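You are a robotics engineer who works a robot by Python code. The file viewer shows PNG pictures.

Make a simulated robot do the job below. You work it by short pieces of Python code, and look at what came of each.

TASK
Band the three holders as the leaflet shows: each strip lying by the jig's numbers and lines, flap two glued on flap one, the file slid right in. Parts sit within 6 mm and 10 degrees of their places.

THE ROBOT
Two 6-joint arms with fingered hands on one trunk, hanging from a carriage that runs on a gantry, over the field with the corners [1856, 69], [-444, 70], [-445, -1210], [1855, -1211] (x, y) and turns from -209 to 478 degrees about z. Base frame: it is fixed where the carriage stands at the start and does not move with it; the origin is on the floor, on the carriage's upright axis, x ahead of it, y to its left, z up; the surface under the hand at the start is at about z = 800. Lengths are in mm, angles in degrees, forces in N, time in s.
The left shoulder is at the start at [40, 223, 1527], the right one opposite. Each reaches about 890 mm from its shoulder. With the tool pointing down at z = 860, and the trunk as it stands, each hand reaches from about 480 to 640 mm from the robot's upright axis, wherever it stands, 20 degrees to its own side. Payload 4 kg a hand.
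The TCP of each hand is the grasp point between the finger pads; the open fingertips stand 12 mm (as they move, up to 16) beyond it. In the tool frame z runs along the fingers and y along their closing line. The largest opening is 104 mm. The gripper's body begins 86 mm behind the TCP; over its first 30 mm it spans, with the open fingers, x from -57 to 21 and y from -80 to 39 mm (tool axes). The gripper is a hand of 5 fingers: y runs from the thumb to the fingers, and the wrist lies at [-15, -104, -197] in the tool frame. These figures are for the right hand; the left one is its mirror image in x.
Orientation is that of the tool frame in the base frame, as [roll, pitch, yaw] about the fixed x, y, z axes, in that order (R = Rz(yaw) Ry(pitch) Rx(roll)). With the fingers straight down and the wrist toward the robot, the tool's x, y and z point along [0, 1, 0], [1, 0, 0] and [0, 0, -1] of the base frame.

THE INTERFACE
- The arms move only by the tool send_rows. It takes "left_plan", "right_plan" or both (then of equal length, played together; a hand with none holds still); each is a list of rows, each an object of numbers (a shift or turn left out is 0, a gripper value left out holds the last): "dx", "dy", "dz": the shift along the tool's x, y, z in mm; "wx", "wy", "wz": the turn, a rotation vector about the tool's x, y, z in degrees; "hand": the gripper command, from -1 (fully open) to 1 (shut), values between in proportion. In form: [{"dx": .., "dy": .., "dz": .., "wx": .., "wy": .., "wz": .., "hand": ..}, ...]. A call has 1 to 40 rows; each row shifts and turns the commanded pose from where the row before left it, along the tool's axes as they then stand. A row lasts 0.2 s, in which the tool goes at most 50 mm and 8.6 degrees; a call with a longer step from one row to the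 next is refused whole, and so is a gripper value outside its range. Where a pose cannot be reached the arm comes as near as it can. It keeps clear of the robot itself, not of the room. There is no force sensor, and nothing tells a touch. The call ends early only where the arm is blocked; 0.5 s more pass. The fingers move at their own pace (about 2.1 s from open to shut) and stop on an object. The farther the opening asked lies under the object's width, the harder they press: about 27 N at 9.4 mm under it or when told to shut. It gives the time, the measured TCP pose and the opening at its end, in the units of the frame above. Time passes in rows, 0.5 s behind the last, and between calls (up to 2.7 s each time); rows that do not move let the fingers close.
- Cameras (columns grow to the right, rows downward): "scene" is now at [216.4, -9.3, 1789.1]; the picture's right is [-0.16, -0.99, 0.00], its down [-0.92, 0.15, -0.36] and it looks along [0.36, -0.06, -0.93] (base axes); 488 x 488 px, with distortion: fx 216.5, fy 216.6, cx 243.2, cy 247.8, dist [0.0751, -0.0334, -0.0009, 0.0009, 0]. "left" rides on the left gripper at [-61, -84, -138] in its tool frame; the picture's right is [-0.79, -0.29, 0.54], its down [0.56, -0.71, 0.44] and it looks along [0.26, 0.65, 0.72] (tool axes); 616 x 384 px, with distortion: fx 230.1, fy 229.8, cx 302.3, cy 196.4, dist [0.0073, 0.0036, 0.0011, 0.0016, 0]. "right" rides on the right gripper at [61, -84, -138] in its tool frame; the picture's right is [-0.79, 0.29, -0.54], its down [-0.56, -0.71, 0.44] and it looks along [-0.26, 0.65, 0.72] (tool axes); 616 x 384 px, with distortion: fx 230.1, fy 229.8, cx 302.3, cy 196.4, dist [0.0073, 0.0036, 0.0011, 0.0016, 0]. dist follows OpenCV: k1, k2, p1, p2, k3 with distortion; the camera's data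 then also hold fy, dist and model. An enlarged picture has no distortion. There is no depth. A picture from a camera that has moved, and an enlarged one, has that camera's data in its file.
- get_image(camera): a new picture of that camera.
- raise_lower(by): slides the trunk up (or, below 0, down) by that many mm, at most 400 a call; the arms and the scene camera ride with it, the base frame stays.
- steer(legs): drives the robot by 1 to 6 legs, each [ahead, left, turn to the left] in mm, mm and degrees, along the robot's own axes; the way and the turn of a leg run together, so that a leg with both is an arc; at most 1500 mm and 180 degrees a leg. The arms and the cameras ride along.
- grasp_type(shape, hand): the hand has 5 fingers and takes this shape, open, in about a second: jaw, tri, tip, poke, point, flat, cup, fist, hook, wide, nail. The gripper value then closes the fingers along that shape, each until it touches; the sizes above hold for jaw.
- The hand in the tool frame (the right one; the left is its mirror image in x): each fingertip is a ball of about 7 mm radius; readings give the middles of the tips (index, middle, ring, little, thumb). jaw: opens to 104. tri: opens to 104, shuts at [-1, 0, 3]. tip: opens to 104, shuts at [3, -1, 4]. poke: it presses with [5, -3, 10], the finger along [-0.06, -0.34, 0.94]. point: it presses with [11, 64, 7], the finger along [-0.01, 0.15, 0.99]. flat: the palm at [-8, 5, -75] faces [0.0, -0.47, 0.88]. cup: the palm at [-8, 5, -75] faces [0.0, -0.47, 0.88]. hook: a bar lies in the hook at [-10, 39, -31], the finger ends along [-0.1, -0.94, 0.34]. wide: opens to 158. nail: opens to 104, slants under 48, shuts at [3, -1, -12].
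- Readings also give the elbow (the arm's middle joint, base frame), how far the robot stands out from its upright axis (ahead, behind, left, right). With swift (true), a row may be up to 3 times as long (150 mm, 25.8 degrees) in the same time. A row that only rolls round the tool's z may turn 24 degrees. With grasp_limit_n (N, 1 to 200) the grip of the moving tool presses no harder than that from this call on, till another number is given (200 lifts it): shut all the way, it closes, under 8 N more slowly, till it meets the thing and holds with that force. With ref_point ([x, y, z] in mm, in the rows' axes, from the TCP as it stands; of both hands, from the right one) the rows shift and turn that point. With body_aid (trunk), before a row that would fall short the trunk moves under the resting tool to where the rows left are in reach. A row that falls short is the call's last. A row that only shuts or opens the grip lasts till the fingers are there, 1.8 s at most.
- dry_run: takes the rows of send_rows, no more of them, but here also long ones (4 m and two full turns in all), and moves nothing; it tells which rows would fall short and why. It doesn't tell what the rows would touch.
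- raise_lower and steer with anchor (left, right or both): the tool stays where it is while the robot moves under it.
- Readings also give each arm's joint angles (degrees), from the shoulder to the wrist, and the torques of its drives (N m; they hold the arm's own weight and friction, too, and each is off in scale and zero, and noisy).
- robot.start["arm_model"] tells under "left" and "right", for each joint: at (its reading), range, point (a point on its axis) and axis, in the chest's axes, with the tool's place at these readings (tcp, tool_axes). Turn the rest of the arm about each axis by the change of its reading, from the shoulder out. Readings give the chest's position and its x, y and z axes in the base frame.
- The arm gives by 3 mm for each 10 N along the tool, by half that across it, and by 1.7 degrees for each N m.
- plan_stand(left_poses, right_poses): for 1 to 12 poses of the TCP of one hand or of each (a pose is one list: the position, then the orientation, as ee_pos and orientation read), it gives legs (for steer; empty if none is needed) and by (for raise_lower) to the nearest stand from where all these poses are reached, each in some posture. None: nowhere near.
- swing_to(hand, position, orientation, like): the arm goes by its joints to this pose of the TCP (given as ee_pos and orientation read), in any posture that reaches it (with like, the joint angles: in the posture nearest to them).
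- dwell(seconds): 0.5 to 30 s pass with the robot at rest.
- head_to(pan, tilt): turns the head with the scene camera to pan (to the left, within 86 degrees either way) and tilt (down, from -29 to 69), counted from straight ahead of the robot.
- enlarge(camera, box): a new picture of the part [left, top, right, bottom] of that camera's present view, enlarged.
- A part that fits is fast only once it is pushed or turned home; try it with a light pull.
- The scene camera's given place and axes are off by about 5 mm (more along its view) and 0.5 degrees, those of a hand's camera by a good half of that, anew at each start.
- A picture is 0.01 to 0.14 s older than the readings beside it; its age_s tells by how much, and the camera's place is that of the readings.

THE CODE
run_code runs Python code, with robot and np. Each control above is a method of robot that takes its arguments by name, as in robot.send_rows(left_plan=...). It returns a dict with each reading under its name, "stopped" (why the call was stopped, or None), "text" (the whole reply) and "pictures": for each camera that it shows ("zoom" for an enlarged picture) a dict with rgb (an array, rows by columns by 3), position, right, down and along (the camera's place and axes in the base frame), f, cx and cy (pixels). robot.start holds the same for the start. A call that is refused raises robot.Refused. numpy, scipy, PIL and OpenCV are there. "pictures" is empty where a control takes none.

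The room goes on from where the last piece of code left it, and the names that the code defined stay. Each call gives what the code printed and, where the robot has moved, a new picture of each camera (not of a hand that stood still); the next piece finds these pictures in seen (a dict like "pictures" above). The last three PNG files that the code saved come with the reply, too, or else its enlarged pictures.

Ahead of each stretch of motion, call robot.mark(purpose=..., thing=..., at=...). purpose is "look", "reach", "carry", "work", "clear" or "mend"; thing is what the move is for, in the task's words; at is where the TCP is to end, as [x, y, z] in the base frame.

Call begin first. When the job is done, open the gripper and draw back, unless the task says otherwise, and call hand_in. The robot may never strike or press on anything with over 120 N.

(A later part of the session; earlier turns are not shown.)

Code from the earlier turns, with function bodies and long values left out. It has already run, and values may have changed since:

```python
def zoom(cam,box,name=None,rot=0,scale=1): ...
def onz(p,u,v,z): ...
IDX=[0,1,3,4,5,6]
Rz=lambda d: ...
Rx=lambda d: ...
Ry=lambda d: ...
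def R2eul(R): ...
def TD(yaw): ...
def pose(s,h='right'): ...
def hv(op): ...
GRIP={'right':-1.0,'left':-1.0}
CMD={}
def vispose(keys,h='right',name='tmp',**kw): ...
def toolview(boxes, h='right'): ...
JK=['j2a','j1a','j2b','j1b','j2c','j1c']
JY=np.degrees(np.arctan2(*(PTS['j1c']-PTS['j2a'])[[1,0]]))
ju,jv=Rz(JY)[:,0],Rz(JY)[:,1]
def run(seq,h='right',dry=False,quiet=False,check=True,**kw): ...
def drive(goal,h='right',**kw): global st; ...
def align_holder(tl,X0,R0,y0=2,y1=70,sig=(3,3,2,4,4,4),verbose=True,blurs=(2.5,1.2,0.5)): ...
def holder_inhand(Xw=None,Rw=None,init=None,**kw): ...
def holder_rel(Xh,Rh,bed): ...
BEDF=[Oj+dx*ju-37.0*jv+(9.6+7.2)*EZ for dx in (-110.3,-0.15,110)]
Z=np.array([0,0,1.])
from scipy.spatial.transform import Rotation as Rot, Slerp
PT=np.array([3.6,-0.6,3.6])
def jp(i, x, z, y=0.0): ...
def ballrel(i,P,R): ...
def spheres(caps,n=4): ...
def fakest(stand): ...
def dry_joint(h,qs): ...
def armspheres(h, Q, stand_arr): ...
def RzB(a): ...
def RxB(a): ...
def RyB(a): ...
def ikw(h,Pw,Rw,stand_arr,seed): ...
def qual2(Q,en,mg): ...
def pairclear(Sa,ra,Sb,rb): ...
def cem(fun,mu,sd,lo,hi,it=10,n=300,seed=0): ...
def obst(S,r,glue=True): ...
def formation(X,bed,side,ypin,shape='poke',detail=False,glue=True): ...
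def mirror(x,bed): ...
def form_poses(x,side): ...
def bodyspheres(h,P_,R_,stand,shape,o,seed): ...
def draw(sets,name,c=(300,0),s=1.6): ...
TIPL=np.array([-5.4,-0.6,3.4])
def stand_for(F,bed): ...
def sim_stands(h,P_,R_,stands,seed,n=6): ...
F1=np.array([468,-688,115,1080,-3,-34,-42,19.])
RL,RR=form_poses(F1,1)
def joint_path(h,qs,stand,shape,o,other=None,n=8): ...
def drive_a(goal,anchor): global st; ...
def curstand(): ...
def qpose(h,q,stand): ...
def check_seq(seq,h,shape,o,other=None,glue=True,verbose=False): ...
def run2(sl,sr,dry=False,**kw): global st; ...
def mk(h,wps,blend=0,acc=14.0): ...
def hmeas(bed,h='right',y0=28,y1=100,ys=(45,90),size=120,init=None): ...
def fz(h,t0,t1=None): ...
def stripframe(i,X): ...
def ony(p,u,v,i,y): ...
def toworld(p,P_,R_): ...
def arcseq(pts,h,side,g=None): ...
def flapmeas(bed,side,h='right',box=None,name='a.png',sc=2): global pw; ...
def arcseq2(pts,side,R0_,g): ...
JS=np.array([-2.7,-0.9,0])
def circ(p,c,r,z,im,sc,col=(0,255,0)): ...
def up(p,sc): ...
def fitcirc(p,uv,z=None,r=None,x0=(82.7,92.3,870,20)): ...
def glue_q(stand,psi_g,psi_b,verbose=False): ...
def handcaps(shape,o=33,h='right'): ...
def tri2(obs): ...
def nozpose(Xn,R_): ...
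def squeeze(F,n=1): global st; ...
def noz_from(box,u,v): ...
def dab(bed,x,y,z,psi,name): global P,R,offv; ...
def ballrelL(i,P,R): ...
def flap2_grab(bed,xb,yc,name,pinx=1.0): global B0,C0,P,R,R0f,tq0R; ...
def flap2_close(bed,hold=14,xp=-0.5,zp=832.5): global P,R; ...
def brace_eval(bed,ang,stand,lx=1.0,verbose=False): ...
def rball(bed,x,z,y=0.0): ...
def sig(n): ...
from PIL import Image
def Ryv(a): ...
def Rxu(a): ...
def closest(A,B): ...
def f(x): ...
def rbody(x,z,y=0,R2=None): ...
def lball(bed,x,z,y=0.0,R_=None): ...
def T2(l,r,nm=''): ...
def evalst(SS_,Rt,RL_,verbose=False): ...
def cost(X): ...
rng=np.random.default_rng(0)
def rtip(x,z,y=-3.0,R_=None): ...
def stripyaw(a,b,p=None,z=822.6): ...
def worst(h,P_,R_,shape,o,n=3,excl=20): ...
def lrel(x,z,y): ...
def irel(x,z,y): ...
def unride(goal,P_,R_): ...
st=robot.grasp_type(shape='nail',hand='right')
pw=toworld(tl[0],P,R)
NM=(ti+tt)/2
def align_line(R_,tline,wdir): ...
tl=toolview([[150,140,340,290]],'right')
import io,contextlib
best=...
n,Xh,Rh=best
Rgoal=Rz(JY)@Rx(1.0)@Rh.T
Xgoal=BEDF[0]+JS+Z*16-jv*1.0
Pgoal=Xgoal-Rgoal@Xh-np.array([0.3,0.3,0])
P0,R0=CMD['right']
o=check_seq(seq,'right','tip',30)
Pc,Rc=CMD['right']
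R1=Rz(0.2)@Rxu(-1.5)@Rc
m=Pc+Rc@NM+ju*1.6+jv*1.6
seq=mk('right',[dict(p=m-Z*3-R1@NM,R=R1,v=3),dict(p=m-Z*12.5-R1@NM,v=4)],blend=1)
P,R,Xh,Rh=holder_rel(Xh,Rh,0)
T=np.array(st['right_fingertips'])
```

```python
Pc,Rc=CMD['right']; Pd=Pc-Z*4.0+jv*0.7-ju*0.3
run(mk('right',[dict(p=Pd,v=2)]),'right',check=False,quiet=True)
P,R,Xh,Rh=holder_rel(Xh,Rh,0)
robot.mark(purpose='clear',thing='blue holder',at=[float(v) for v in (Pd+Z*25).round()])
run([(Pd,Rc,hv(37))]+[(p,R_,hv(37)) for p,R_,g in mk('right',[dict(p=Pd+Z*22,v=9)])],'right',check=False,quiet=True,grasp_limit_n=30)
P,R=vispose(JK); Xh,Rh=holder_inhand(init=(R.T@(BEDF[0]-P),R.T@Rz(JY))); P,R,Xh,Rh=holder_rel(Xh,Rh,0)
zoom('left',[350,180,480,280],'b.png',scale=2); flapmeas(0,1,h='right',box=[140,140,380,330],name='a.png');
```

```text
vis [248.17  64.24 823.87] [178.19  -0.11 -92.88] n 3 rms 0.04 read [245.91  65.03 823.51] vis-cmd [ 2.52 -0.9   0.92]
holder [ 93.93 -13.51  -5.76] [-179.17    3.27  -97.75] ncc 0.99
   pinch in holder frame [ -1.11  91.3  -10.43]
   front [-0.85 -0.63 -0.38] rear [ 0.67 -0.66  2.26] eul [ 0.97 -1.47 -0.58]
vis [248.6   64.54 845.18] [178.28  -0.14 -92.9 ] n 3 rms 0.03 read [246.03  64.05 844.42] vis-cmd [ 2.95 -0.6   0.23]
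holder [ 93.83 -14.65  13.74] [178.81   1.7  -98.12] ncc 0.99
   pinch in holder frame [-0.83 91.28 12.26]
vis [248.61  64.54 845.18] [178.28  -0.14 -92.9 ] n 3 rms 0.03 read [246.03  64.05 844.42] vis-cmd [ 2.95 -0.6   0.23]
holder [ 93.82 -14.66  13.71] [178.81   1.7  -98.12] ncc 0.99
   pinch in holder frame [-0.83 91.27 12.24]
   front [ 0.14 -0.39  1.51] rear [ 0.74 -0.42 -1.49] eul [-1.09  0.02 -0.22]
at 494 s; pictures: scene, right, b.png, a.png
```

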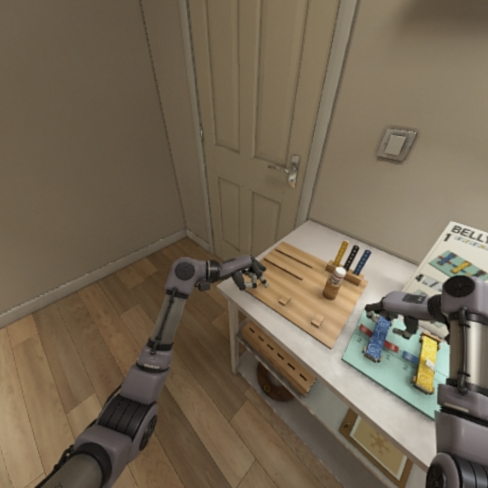

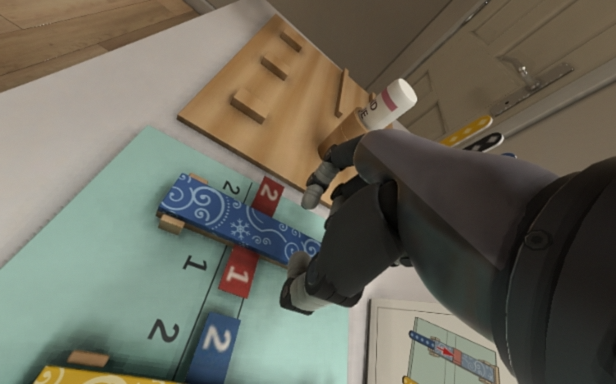

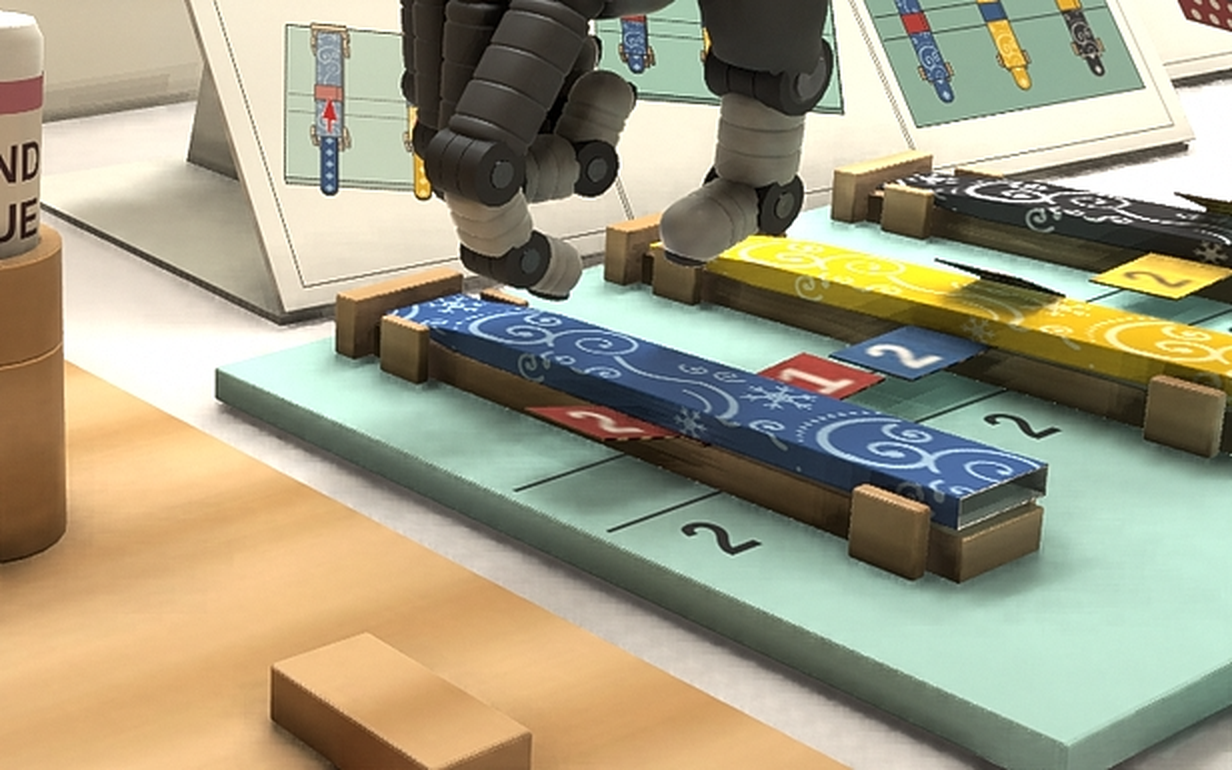

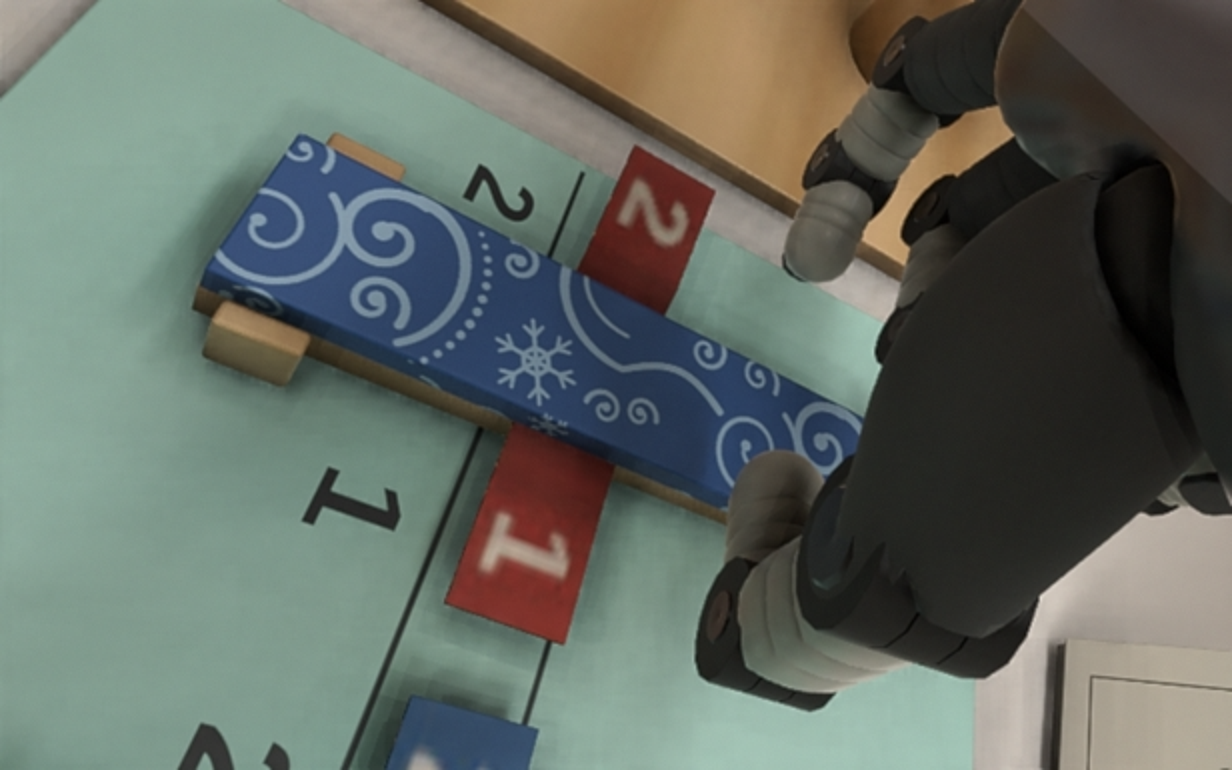

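```python
seedL=[48,-10,0,70,40,-60,-30]; seedR=[46,-14,0,70,-10,-76,38]
def mirrorR(R_):
    M=Rz(JY)@np.diag([-1,1,1.])@Rz(-JY); return M@R_@np.diag([-1,1,1.])
def foldeval(S_,Rf,Rp,side=1,bed=0,xs=((36,821),(24,836),(12,838)),ypin=-46,verbose=False):
    hf,hp=('right','left') if side==1 else ('left','right')
    pt=PT*np.array([side,1,1]); tp=TIPL*np.array([side,1,1])
    Pp=jp(bed,0,836,ypin)+JS-Rp@tp
    A=bodyspheres(hp,Pp,Rp,S_,'poke',0,seedL); farA=np.linalg.norm(A[0]-Pp,axis=1)>28
    out=[]
    for (x,z) in xs:
        Pn=jp(bed,side*x,z,0)+JS-Rf@pt
        B=bodyspheres(hf,Pn,Rf,S_,'tip',27 if z<825 else 2,seedR); far=np.linalg.norm(B[0]-Pn,axis=1)>32
        out.append((B[3],closest(A,B)[0],obst(B[0][None,far],B[1][far]).min()))
        if verbose: print(A[2][IDX].round(),B[2][IDX].round(),closest(A,B))
    return np.r_[A[3],obst(A[0][None,farA],A[1][farA]).min(),np.min(out,0)]
def cost(X):
    out=[]
    for x in X:
        e=foldeval(np.r_[x[:3],1113],Ryv(x[3])@Rxu(x[4])@TD(JY-12),Ryv(x[5])@Rxu(x[6])@TD(JY+x[7]))
        out.append(min(e[0],e[1]*1.5,e[2],e[3],e[4]*4+4,12)-0.004*np.hypot(x[0]-330,x[1]+666)-0.02*abs(x[2]-114))
    return np.array(out)
mu=np.array([330,-705,104,22,0,-34,10,-40.]); sd=np.array([30,15,5,3,4,4,8,15.])
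lo=np.array([250,-760,90,17,-5,-45,-15,-80]); hi=np.array([480,-640,125,26,8,-28,25,10])
for it in range(7):
    X=np.clip(mu+sd*rng.standard_normal((60,8)),lo,hi); c=cost(X); b=X[np.argsort(-c)[:10]]; mu=b.mean(0); sd=b.std(0)*1.1+0.3
print(c.max().round(1),b[0].round()); x=b[0]
print(foldeval(np.r_[x[:3],1113],Ryv(x[3])@Rxu(x[4])@TD(JY-12),Ryv(x[5])@Rxu(x[6])@TD(JY+x[7]),verbose=True).round())
print('up in pin tool',(Ryv(x[5])@Rxu(x[6])@TD(JY+x[7])).T@Z)
print('F1',foldeval(np.array(F1[:4],float),RR,RL).round(),foldeval(np.r_[F1[:3],1113],RR,RL).round())
```

```text
11.6 [ 351. -700.  103.   22.   -2.  -45.   18.  -51.]
[ 42. -12.  65.  61. -59. -49.] [ 51. -13.  60.  -6. -75.  34.] (np.float64(25.5), array([  0., -46., 836.]), np.float64(8.0), array([ 42., -33., 851.]), np.float64(13.0))
[ 42. -12.  65.  61. -59. -49.] [ 53. -14.  59.  -8. -76.  35.] (np.float64(29.0), array([  0., -46., 836.]), np.float64(8.0), array([ 29., -14., 850.]), np.float64(8.5))
[ 42. -12.  65.  61. -59. -49.] [ 54. -15.  58.  -9. -76.  36.] (np.float64(22.4), array([ -9., -49., 854.]), np.float64(8.0), array([ 20., -20., 866.]), np.float64(13.0))
[12. 14. 12. 22.  5.]
up in pin tool [-0.27  0.69 -0.67]
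F1 [12. 11. 11. 21.  9.] [ 9. 11. 10. 21.  9.]
at 494 s; pictures: none, as the robot has not moved
```

```python
SF=np.array([350,-700,103,1113.])
Rf1=Ryv(21)@Rxu(0)@TD(JY-12); Rp1=Ryv(-43)@Rxu(17)@TD(JY-50)
Rf1=align_line(Rf1,np.array([7.4,16.5,3.9])-np.array([0,-17.5,2.8]),Rz(-1.5)@jv)
print(foldeval(SF,Rf1,Rp1).round())
robot.mark(purpose='mend',thing='flap one of the red strip',at=[float(v) for v in (jp(0,33,824)+JS).round()])
P0,R0=CMD['right']
run(mk('right',[dict(p=P0+Z*45-jv*25,R=Rz(-22)@R0,v=20,w=8)]),'right',check=False,quiet=True)
st=robot.grasp_type(shape='tip',hand='right'); GRIP['right']=-1.0
drive(SF[:3])
print(st['right_ee_pos'],st['left_ee_pos'])
Pf=jp(0,33,840,0.3)+JS-Rf1@PT
P0,R0=CMD['right']; s_=Slerp([0,1],Rot.from_matrix([R0,Rf1]))
sr=mk('right',[dict(p=Pf+Z*35+ju*25,R=s_(0.85).as_matrix(),v=22,w=8),dict(p=Pf,R=Rf1,v=12,w=6)],blend=12); sr=[(p,R_,hv(27.5)) for p,R_,g in sr]
offL=np.array([1.3,-0.3,-0.5])
Pp=lball(0,0,846,-46,Rp1)
sl=mk('left',[dict(p=Pp+Z*25-ju*25,R=Rp1,v=25,w=8),dict(p=Pp,v=10)],blend=12)
o1=check_seq(sr,'right','tip',40); o2=check_seq(sl,'left','poke',0); print(len(sr),len(sl))
assert min(o1[:,-3].min(),o2[:,-3].min())>1 and min(o1[:,-2].min(),o2[:,-2].min())>0
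run2(sl,sr,grasp_limit_n=30)
P,R=vispose(JK,'right'); print(ballrel(0,P,R)); PRv,RRv=P,R
flapmeas(0,1,h='right',box=[215,185,350,300],name='b.png',sc=2); pwr=pw
PLv,RLv=vispose(JK,'left'); print('left ball',stripframe(0,PLv+RLv@np.array(st['left_fingertips'][0])),st['left_fingertips'][0])
```

```text
[12. 15.  7. 19.  7.]
base [ 350.3 -696.7  103.8] None
[403.9, 9.7, 889.6] [92.4, -84.8, 927.1]
min qual 11 obst 2 other 999
min qual 10 obst 6 other 999
12 11
left [247.0, -11.4, 846.6] meas-cmd [ 0.2 -2.5 -1.2] open 0.0 tq [20.63, -4.02, -0.12, 7.26, 0.63, 0.44, -0.01]
right [287.9, 34.4, 843.1] meas-cmd [ 1.  -2.8  1.1] open 28.2 tq [18.35, -3.39, 0.3, 5.58, -0.82, 0.64, 0.11]
vis [290.14  34.29 843.75] [-177.12  -20.95  170.76] n 1 rms 0.00 read [287.93  34.57 842.43] vis-cmd [ 3.24 -2.96  1.7 ]
[[ 34.7   16.94 841.5 ]
 [ 30.95 -24.88 841.81]]
vis [248.42 -12.22 847.62] [136.69  15.95 135.79] n 1 rms 0.00 read [245.87 -10.72 846.28] vis-cmd [ 1.6  -3.33 -0.17]
left ball [ -3.34 -50.54 846.44] [-5.7, -1.3, 2.7]
at 501 s; pictures: scene, right, left, b.png
```

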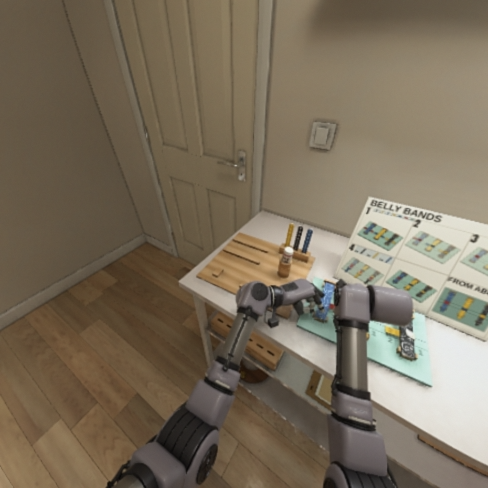

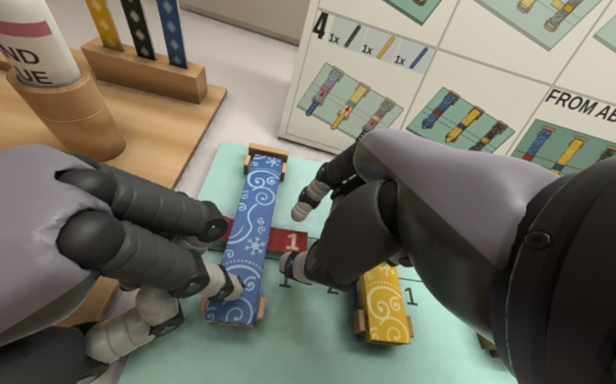

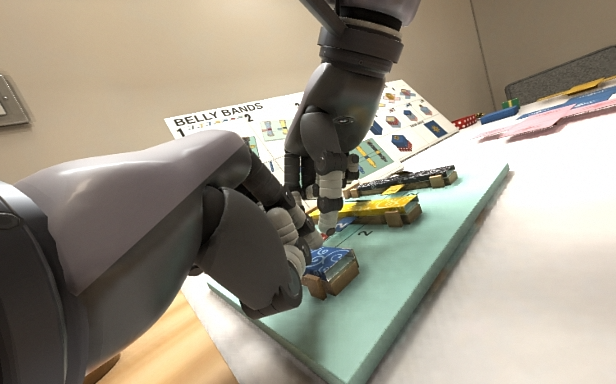

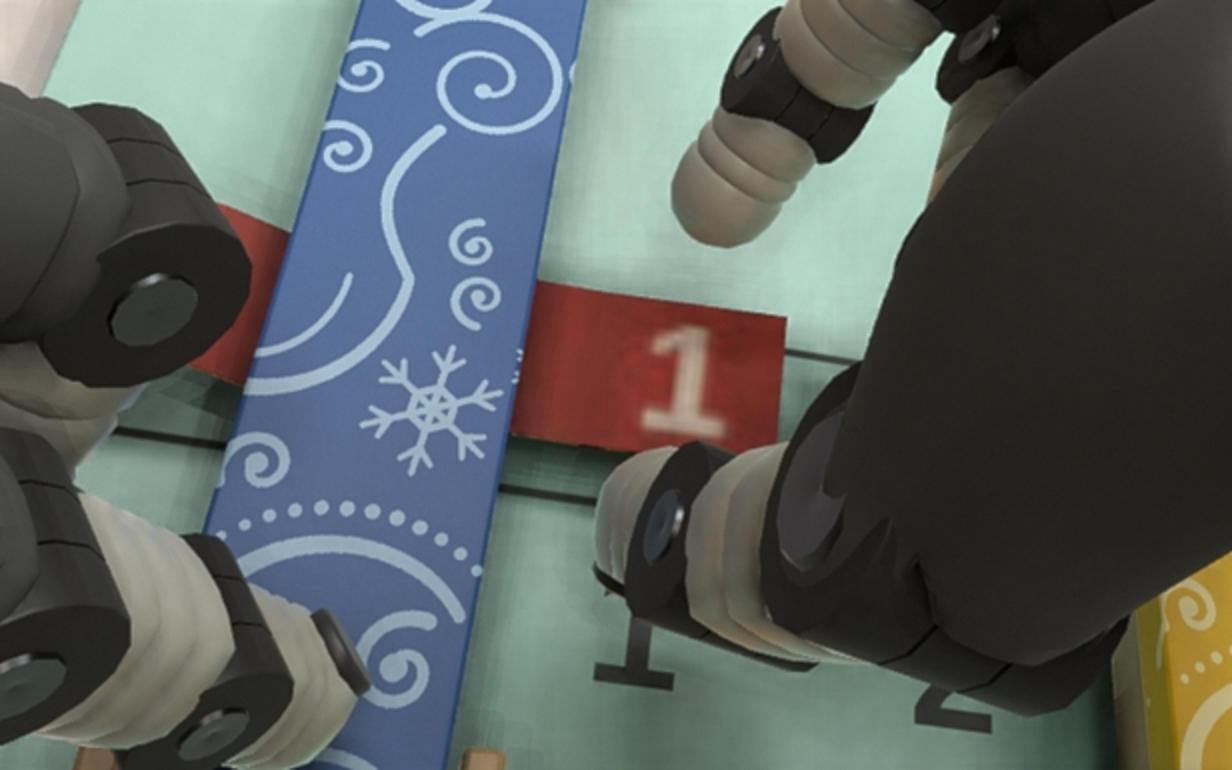

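```python
r1=stripframe(0,onz(pwr,537/2,281/2,822.7)); r2=stripframe(0,onz(pwr,787/2,317/2,825.5)); f1=stripframe(0,onz(pwr,510/2,434/2,822.7)); f2=stripframe(0,onz(pwr,620/2,451/2,823.3)); print(r1,r2,f1,f2)
yc=((r1[1]+r2[1])/2+f2[1])/2; print('yc',yc)
bm=ballrel(0,PRv,RRv).mean(0); bL=stripframe(0,PLv+RLv@np.array(st['left_fingertips'][0]))
tq0L=list(st['left_joint torques']); tq0R=list(st['right_joint torques'])
Rf1=Rz(2)@Rf1; mid=CMD['right'][0]+CMD['right'][1]@PT
C0=mid+ju*(32.5-bm[0])+jv*(yc-bm[1])+Z*(820.6-bm[2])-Rf1@PT; B0=np.array([32.5,820.6]); R0f=Rf1.copy()
pin=CMD['left'][0]+ju*(1.0-bL[0])+jv*(-43-bL[1])+Z*(831.3-bL[2])
robot.mark(purpose='work',thing='flap one of the red strip',at=[float(v) for v in C0.round()])
run2(mk('left',[dict(p=pin+Z*9,v=6),dict(p=pin,v=3.5)]),mk('right',[dict(p=C0+Z*11,R=Rf1,v=7),dict(p=C0,v=4)]))
print('pin',fz('left',tq0L)[1],'right',fz('right',tq0R)[1])
P,R=vispose(JK,'right'); print(ballrel(0,P,R)); PRv,RRv=P,R
flapmeas(0,1,h='right',box=[215,185,350,300],name='b.png',sc=2); pwr=pw
PLv,RLv=vispose(JK,'left'); print('left ball',stripframe(0,PLv+RLv@np.array(st['left_fingertips'][0])),st['left_fingertips'][0])
zoom('left',[300,190,400,270],'a.png',scale=2);
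```

```text
[ 15.03  10.99 822.7 ] [ 47.73  10.45 825.5 ] [ 15.03 -10.11 822.7 ] [ 28.52 -10.33 823.3 ]
yc 0.19699977836100224
left [249.2, -2.6, 834.7] meas-cmd [-1.2 -1.6  2.1] open 0.0 tq [17.81, -3.04, -0.02, 6.19, -0.23, 0.13, -0.12]
right [287.4, 38.0, 823.9] meas-cmd [ 1.2 -3.5  2.9] open 28.4 tq [17.38, -3.09, 0.37, 4.41, -0.69, 0.4, 0.12]
pin [4.3 4.7 nan 2.5 5.5 3.4 nan] right [1.4 4.1 nan 2.9 nan 2.  nan]
vis [289.39  39.05 823.86] [-177.    -20.96  172.54] n 1 rms 0.00 read [286.77  38.52 821.78] vis-cmd [ 3.2  -2.48  2.87]
[[ 33.73  21.64 821.58]
 [ 31.32 -20.29 821.97]]
vis [251.29  -3.37 835.55] [136.54  15.93 135.74] n 1 rms 0.00 read [249.08  -2.01 834.19] vis-cmd [ 0.86 -2.41  2.9 ]
left ball [  1.03 -39.89 835.59] [-4.9, 1.1, 2.9]
at 502 s; pictures: scene, right, left, b.png, a.png
```

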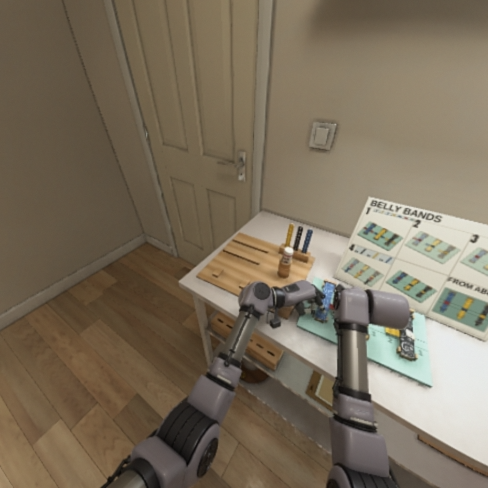

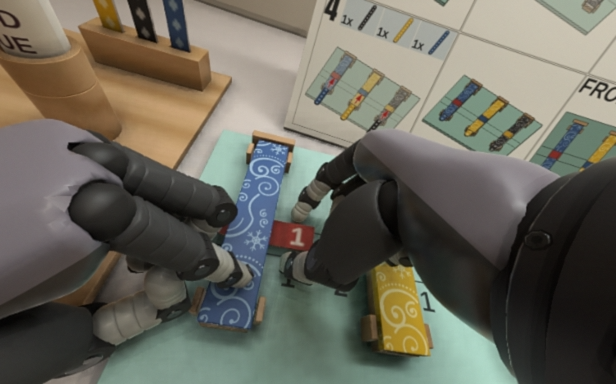

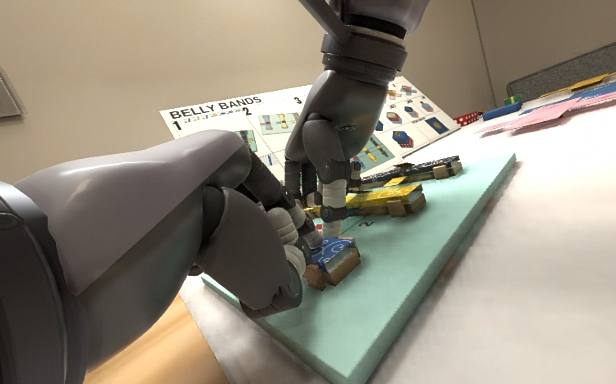

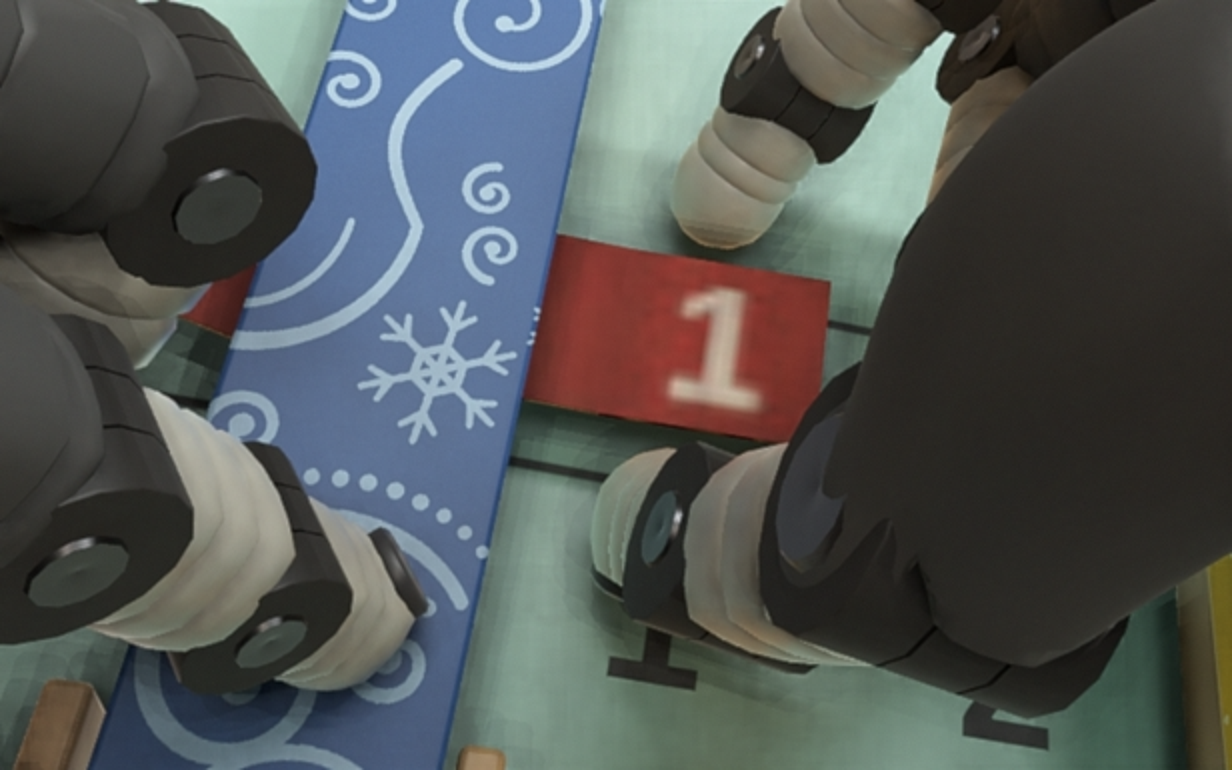

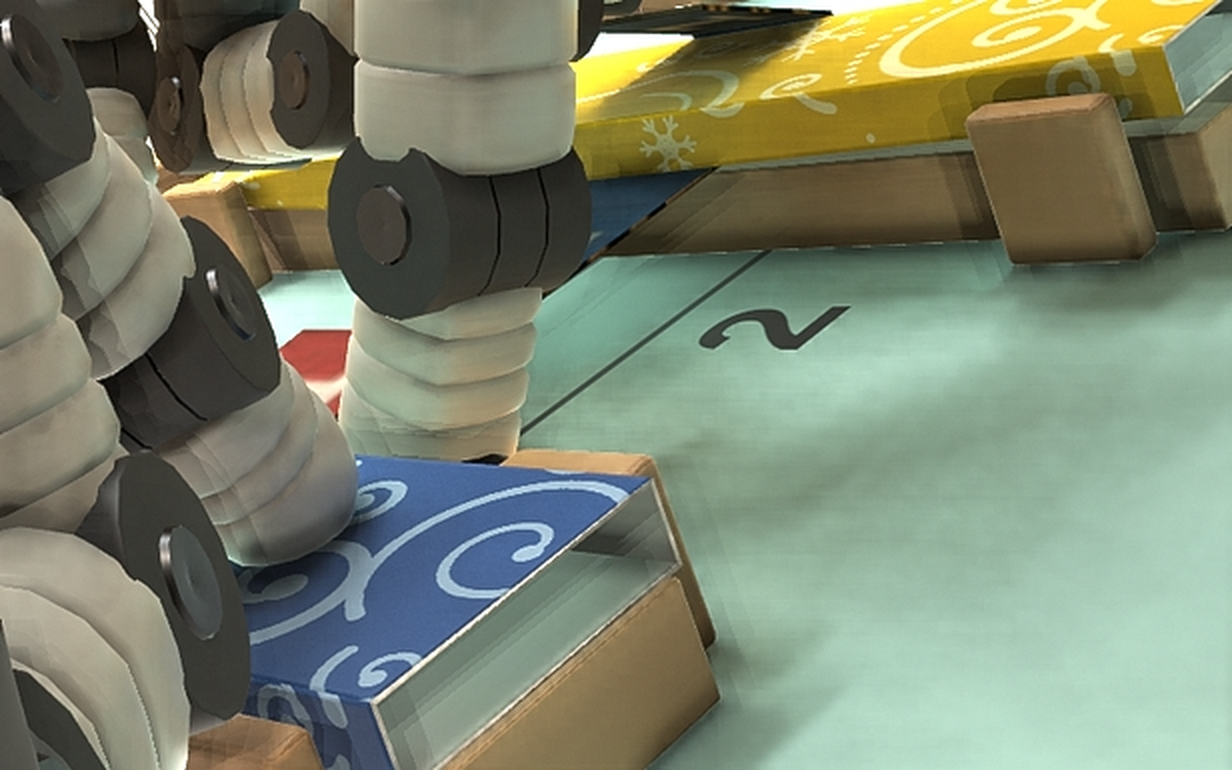

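```python
Pc=CMD['right'][0]
sl=mk('left',[dict(p=CMD['left'][0]-Z*2.2,v=1.5)])
run2(sl,[(Pc+Z*1.0,R0f,hv(14)),(Pc+Z*1.6,R0f,hv(14)),(Pc+Z*1.6,R0f,hv(14)),(Pc+Z*1.6,R0f,hv(14)),(Pc+Z*1.6,R0f,hv(14))],grasp_limit_n=2.2)
if st['right_opening']>23.5:
    run2([],[(Pc+Z*2.3,R0f,hv(14)),(Pc+Z*2.8,R0f,hv(14))])
print(st['right_fingertips'][0],st['right_fingertips'][4],'pin',fz('left',tq0L)[1])
if st['right_opening']<23.5:
    r=16.9
    pts=[(15.6+(r-0.6*t/45)*np.cos(np.radians(t))+2.5*np.sin(np.radians(t)),822.3+(r-0.6*t/45)*np.sin(np.radians(t))-2.5*np.cos(np.radians(t)),0) for t in (12,24,35,45)]
    run2([],arcseq2(pts,1,R0f,hv(14)))
P,R=vispose(JK,'right'); print(ballrel(0,P,R)); PRv,RRv=P,R
flapmeas(0,1,h='right',box=[235,190,345,285],name='b.png',sc=2); pwr=pw
zoom('left',[290,185,390,265],'a.png',scale=2);
```

```text
left [249.1, -2.3, 834.2] meas-cmd [-1.3 -1.3  3.8] open 0.0 tq [16.33, -3.35, 0.14, 4.81, -0.49, -0.05, -0.19]
right [288.1, 39.7, 823.8] meas-cmd [ 1.9 -1.8  1.2] open 17.0 tq [17.55, -3.47, 0.27, 5.25, -0.88, 0.68, 0.13]
[6.8, 11.9, 3.4] [0.8, -14.7, 2.9] pin [6.5 3.2 nan 5.7 7.1 5.5 nan]
left [249.6, -2.2, 834.8] meas-cmd [-0.8 -1.2  4.4] open 0.0 tq [15.65, -2.45, -0.1, 4.96, -0.6, -0.17, -0.22]
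right [284.0, 38.7, 833.4] meas-cmd [ 1.4 -2.5  1. ] open 12.7 tq [18.81, -4.3, 0.29, 5.74, -0.77, 0.63, 0.13]
vis [285.92  40.09 832.72] [-177.06  -20.88  172.59] n 3 rms 0.03 read [282.39  38.75 832.86] vis-cmd [ 3.33 -1.1   0.27]
[[ 29.2   17.23 830.82]
 [ 29.84 -13.2  830.27]]
at 505 s; pictures: scene, right, b.png, a.png
```

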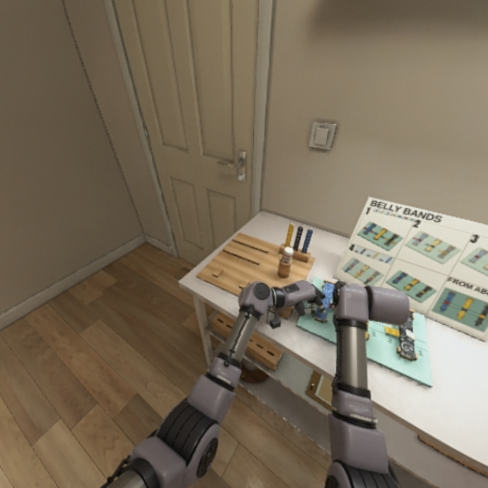

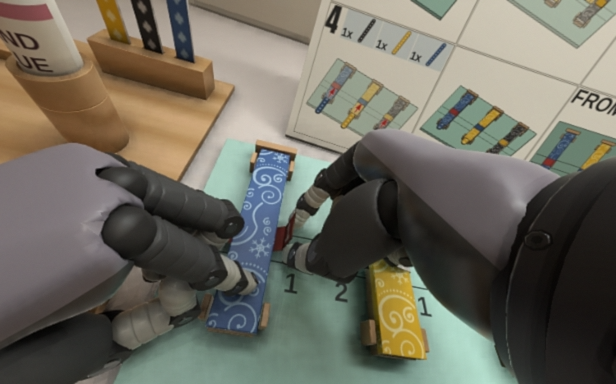

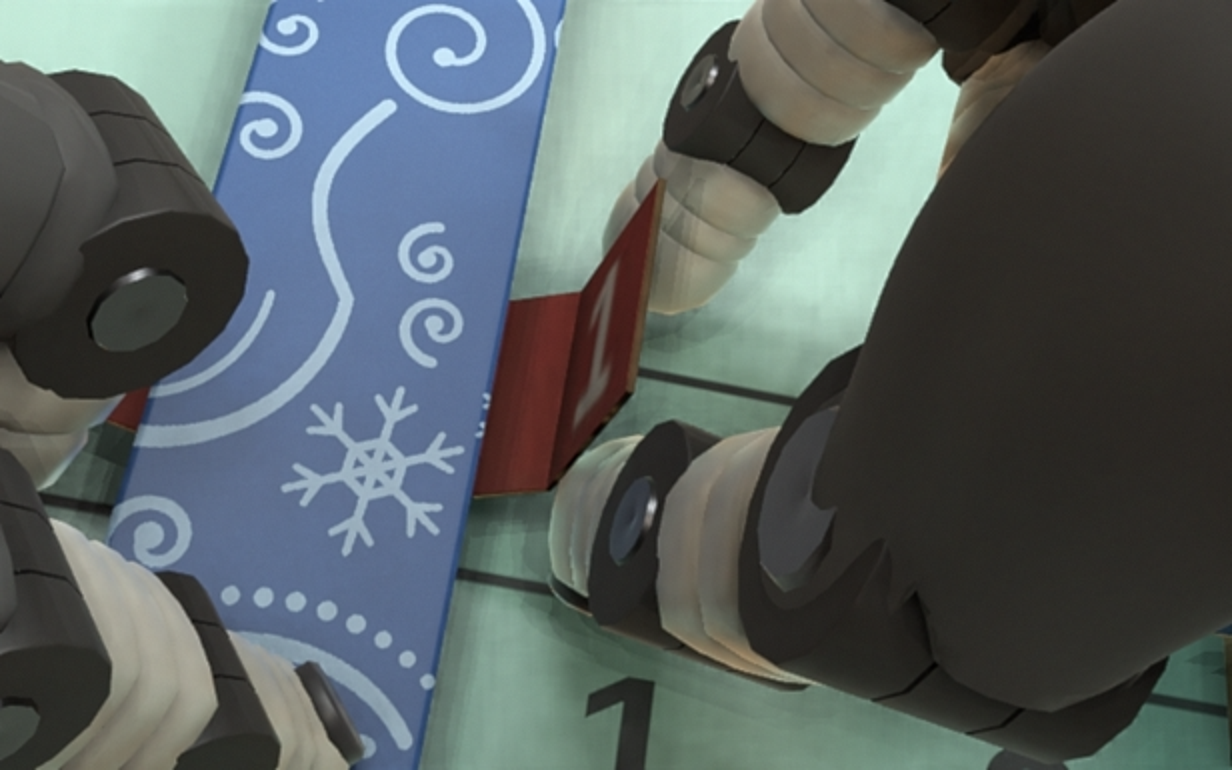

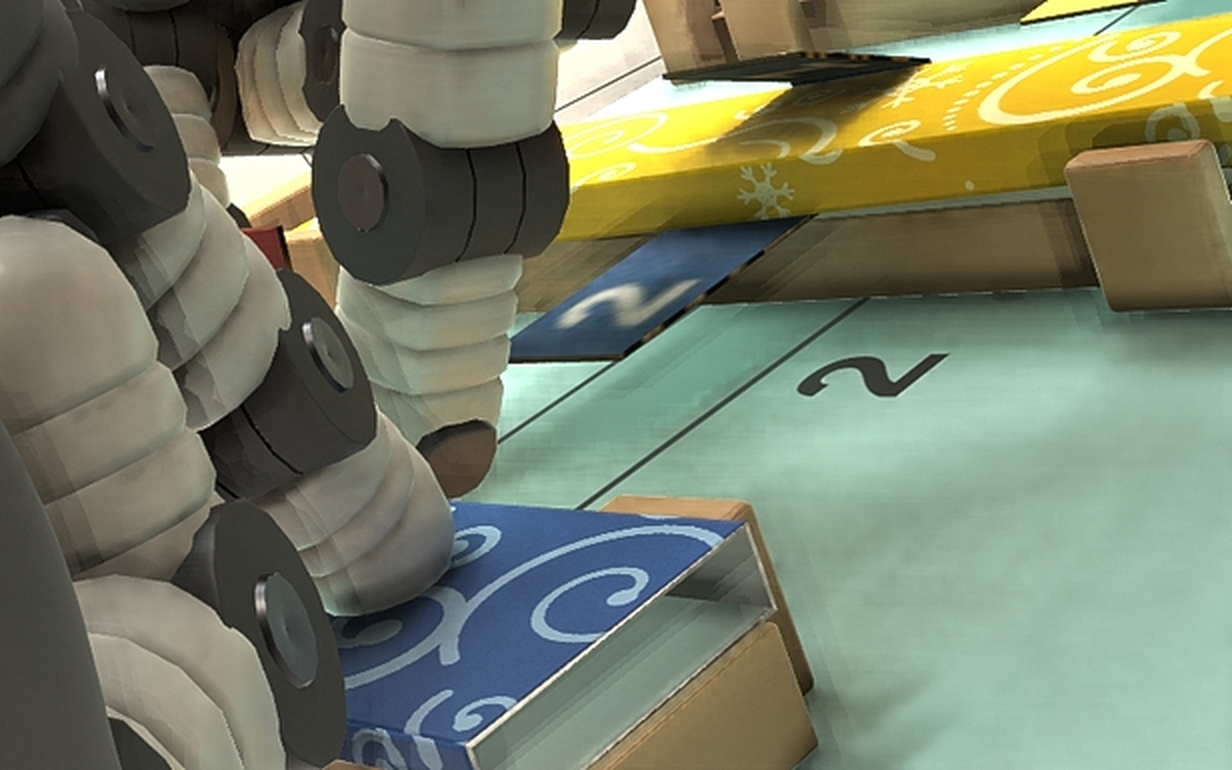

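```python
C0=C0-jv*1.2
pts=[(30.5,831,0),(30.5,831,0),(28,831,0),(26.3,831.5,0),(25.5,834,0),(23,837.2,0),(19.5,838.8,0),(16.6,839,0)]
tqa=list(st['right_joint torques'])
run2([],arcseq2(pts,1,R0f,hv(2)),grasp_limit_n=6)
P,R=vispose(JK,'right'); print(ballrel(0,P,R),'pin',fz('left',tq0L)[1],'right',fz('right',tqa)[1]); PRv,RRv=P,R
flapmeas(0,1,h='right',box=[235,190,345,285],name='b.png',sc=2); pwr=pw
zoom('left',[290,185,390,265],'a.png',scale=2);
```

```text
left [249.6, -2.0, 834.9] meas-cmd [-0.8 -1.   4.5] open 0.0 tq [15.67, -2.61, -0.06, 4.56, -0.56, -0.22, -0.23]
right [272.6, 37.2, 840.5] meas-cmd [ 2.1 -1.6  1.1] open 0.0 tq [17.78, -4.75, 0.51, 5.66, -0.52, 0.56, 0.19]
vis [274.09  38.25 839.62] [-177.11  -20.99  172.65] n 3 rms 0.02 read [270.41  37.61 838.6 ] vis-cmd [ 3.62 -0.58  0.23]
[[ 15.2    5.   838.38]
 [ 22.33  -4.54 836.61]] pin [7.6 6.7 nan 6.3 7.6 7.3 nan] right [ 1.5 -5.7  nan  0.2  8.2  0.6  nan]
at 508 s; pictures: scene, right, b.png, a.png
```

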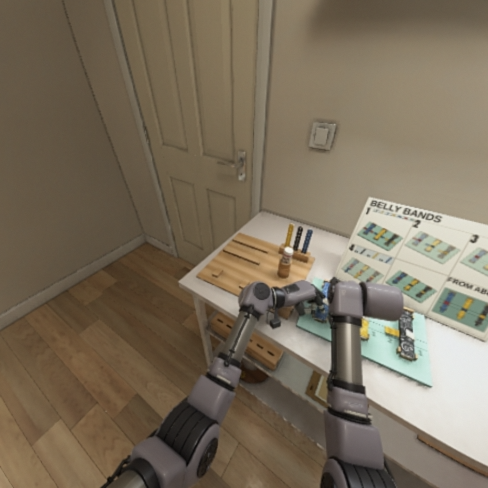

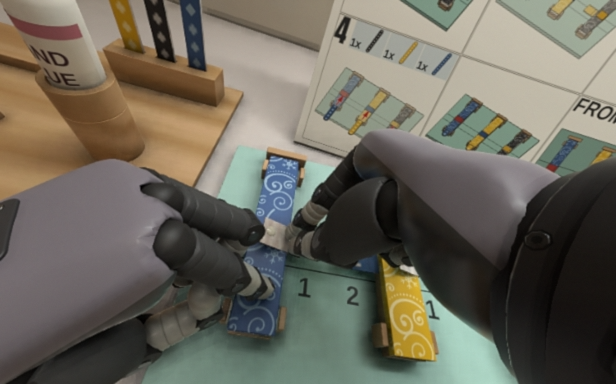

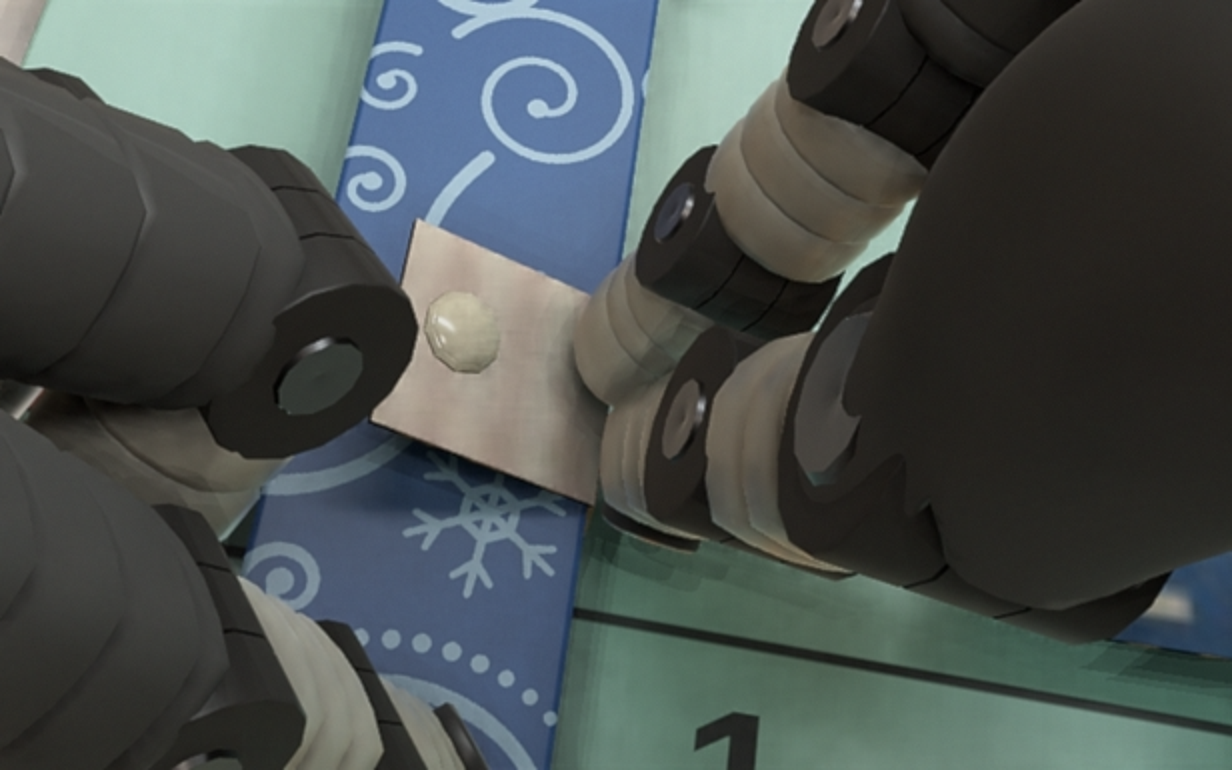

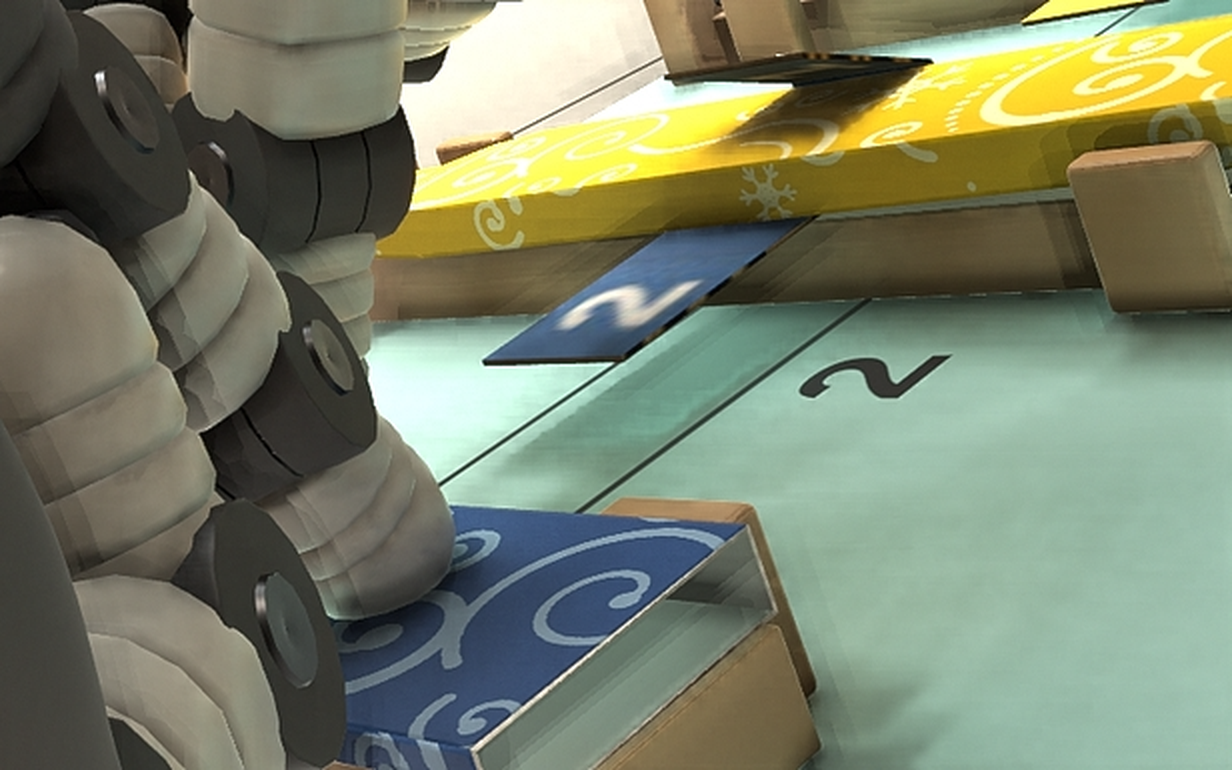

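```python
tqa=list(st['right_joint torques'])
seq=arcseq2([(14.8,838.3,0),(14.3,836,0),(14.3,833.5,0),(14.3,832.3,0)],1,R0f,hv(2)); seq+=[seq[-1]]*8
run2([],seq,grasp_limit_n=6)
P,R=vispose(JK,'right'); print(ballrel(0,P,R),'pin',fz('left',tq0L)[1],'right',fz('right',tqa)[1])
flapmeas(0,1,h='right',box=[235,190,345,285],name='c.png',sc=1)
robot.mark(purpose='clear',thing='flap one of the red strip',at=[float(v) for v in (CMD['right'][0]+Z*25+ju*15).round()])
run2([],arcseq2([(15,837,0),(17,843,0),(22,850,0),(28,856,0)],1,R0f,hv(2)))
P,R=vispose(JK,'right'); PRv,RRv=P,R
flapmeas(0,1,h='right',box=[225,195,335,290],name='b.png',sc=2); pwr=pw
zoom('left',[290,185,390,265],'a.png',scale=2);
```

```text
left [249.3, -1.8, 834.8] meas-cmd [-1.1 -0.8  4.4] open 0.0 tq [16.31, -2.83, 0.01, 5.58, -0.35, 0.02, -0.23]
right [270.8, 39.0, 839.0] meas-cmd [2.6 0.4 6.3] open 0.0 tq [12.97, -5.71, 0.26, 1.64, 0.2, -0.54, -0.02]
vis [273.14  39.35 838.25] [-177.48  -21.05  172.67] n 3 rms 0.02 read [271.47  38.54 838.08] vis-cmd [4.97 0.74 5.56]
[[ 14.53   5.49 837.58]
 [ 21.73  -3.82 834.44]] pin [6.6 5.6 nan 3.9 6.2 4.6 nan] right [  6.9 -12.    nan   9.8  23.    8.7   nan]
left [247.9, -2.2, 833.7] meas-cmd [-2.5 -1.2  3.3] open 0.0 tq [17.61, -3.74, 0.17, 5.52, -0.1, 0.1, -0.16]
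right [283.3, 39.0, 858.6] meas-cmd [ 1.5 -0.9  2.2] open 0.0 tq [19.05, -3.58, 0.36, 5.62, -0.75, 0.57, 0.07]
vis [286.08  39.27 857.57] [-177.05  -20.9   172.6 ] n 4 rms 0.04 read [283.14  38.59 856.33] vis-cmd [ 4.26 -0.64  1.18]
at 513 s; pictures: scene, right, c.png, b.png, a.png
```

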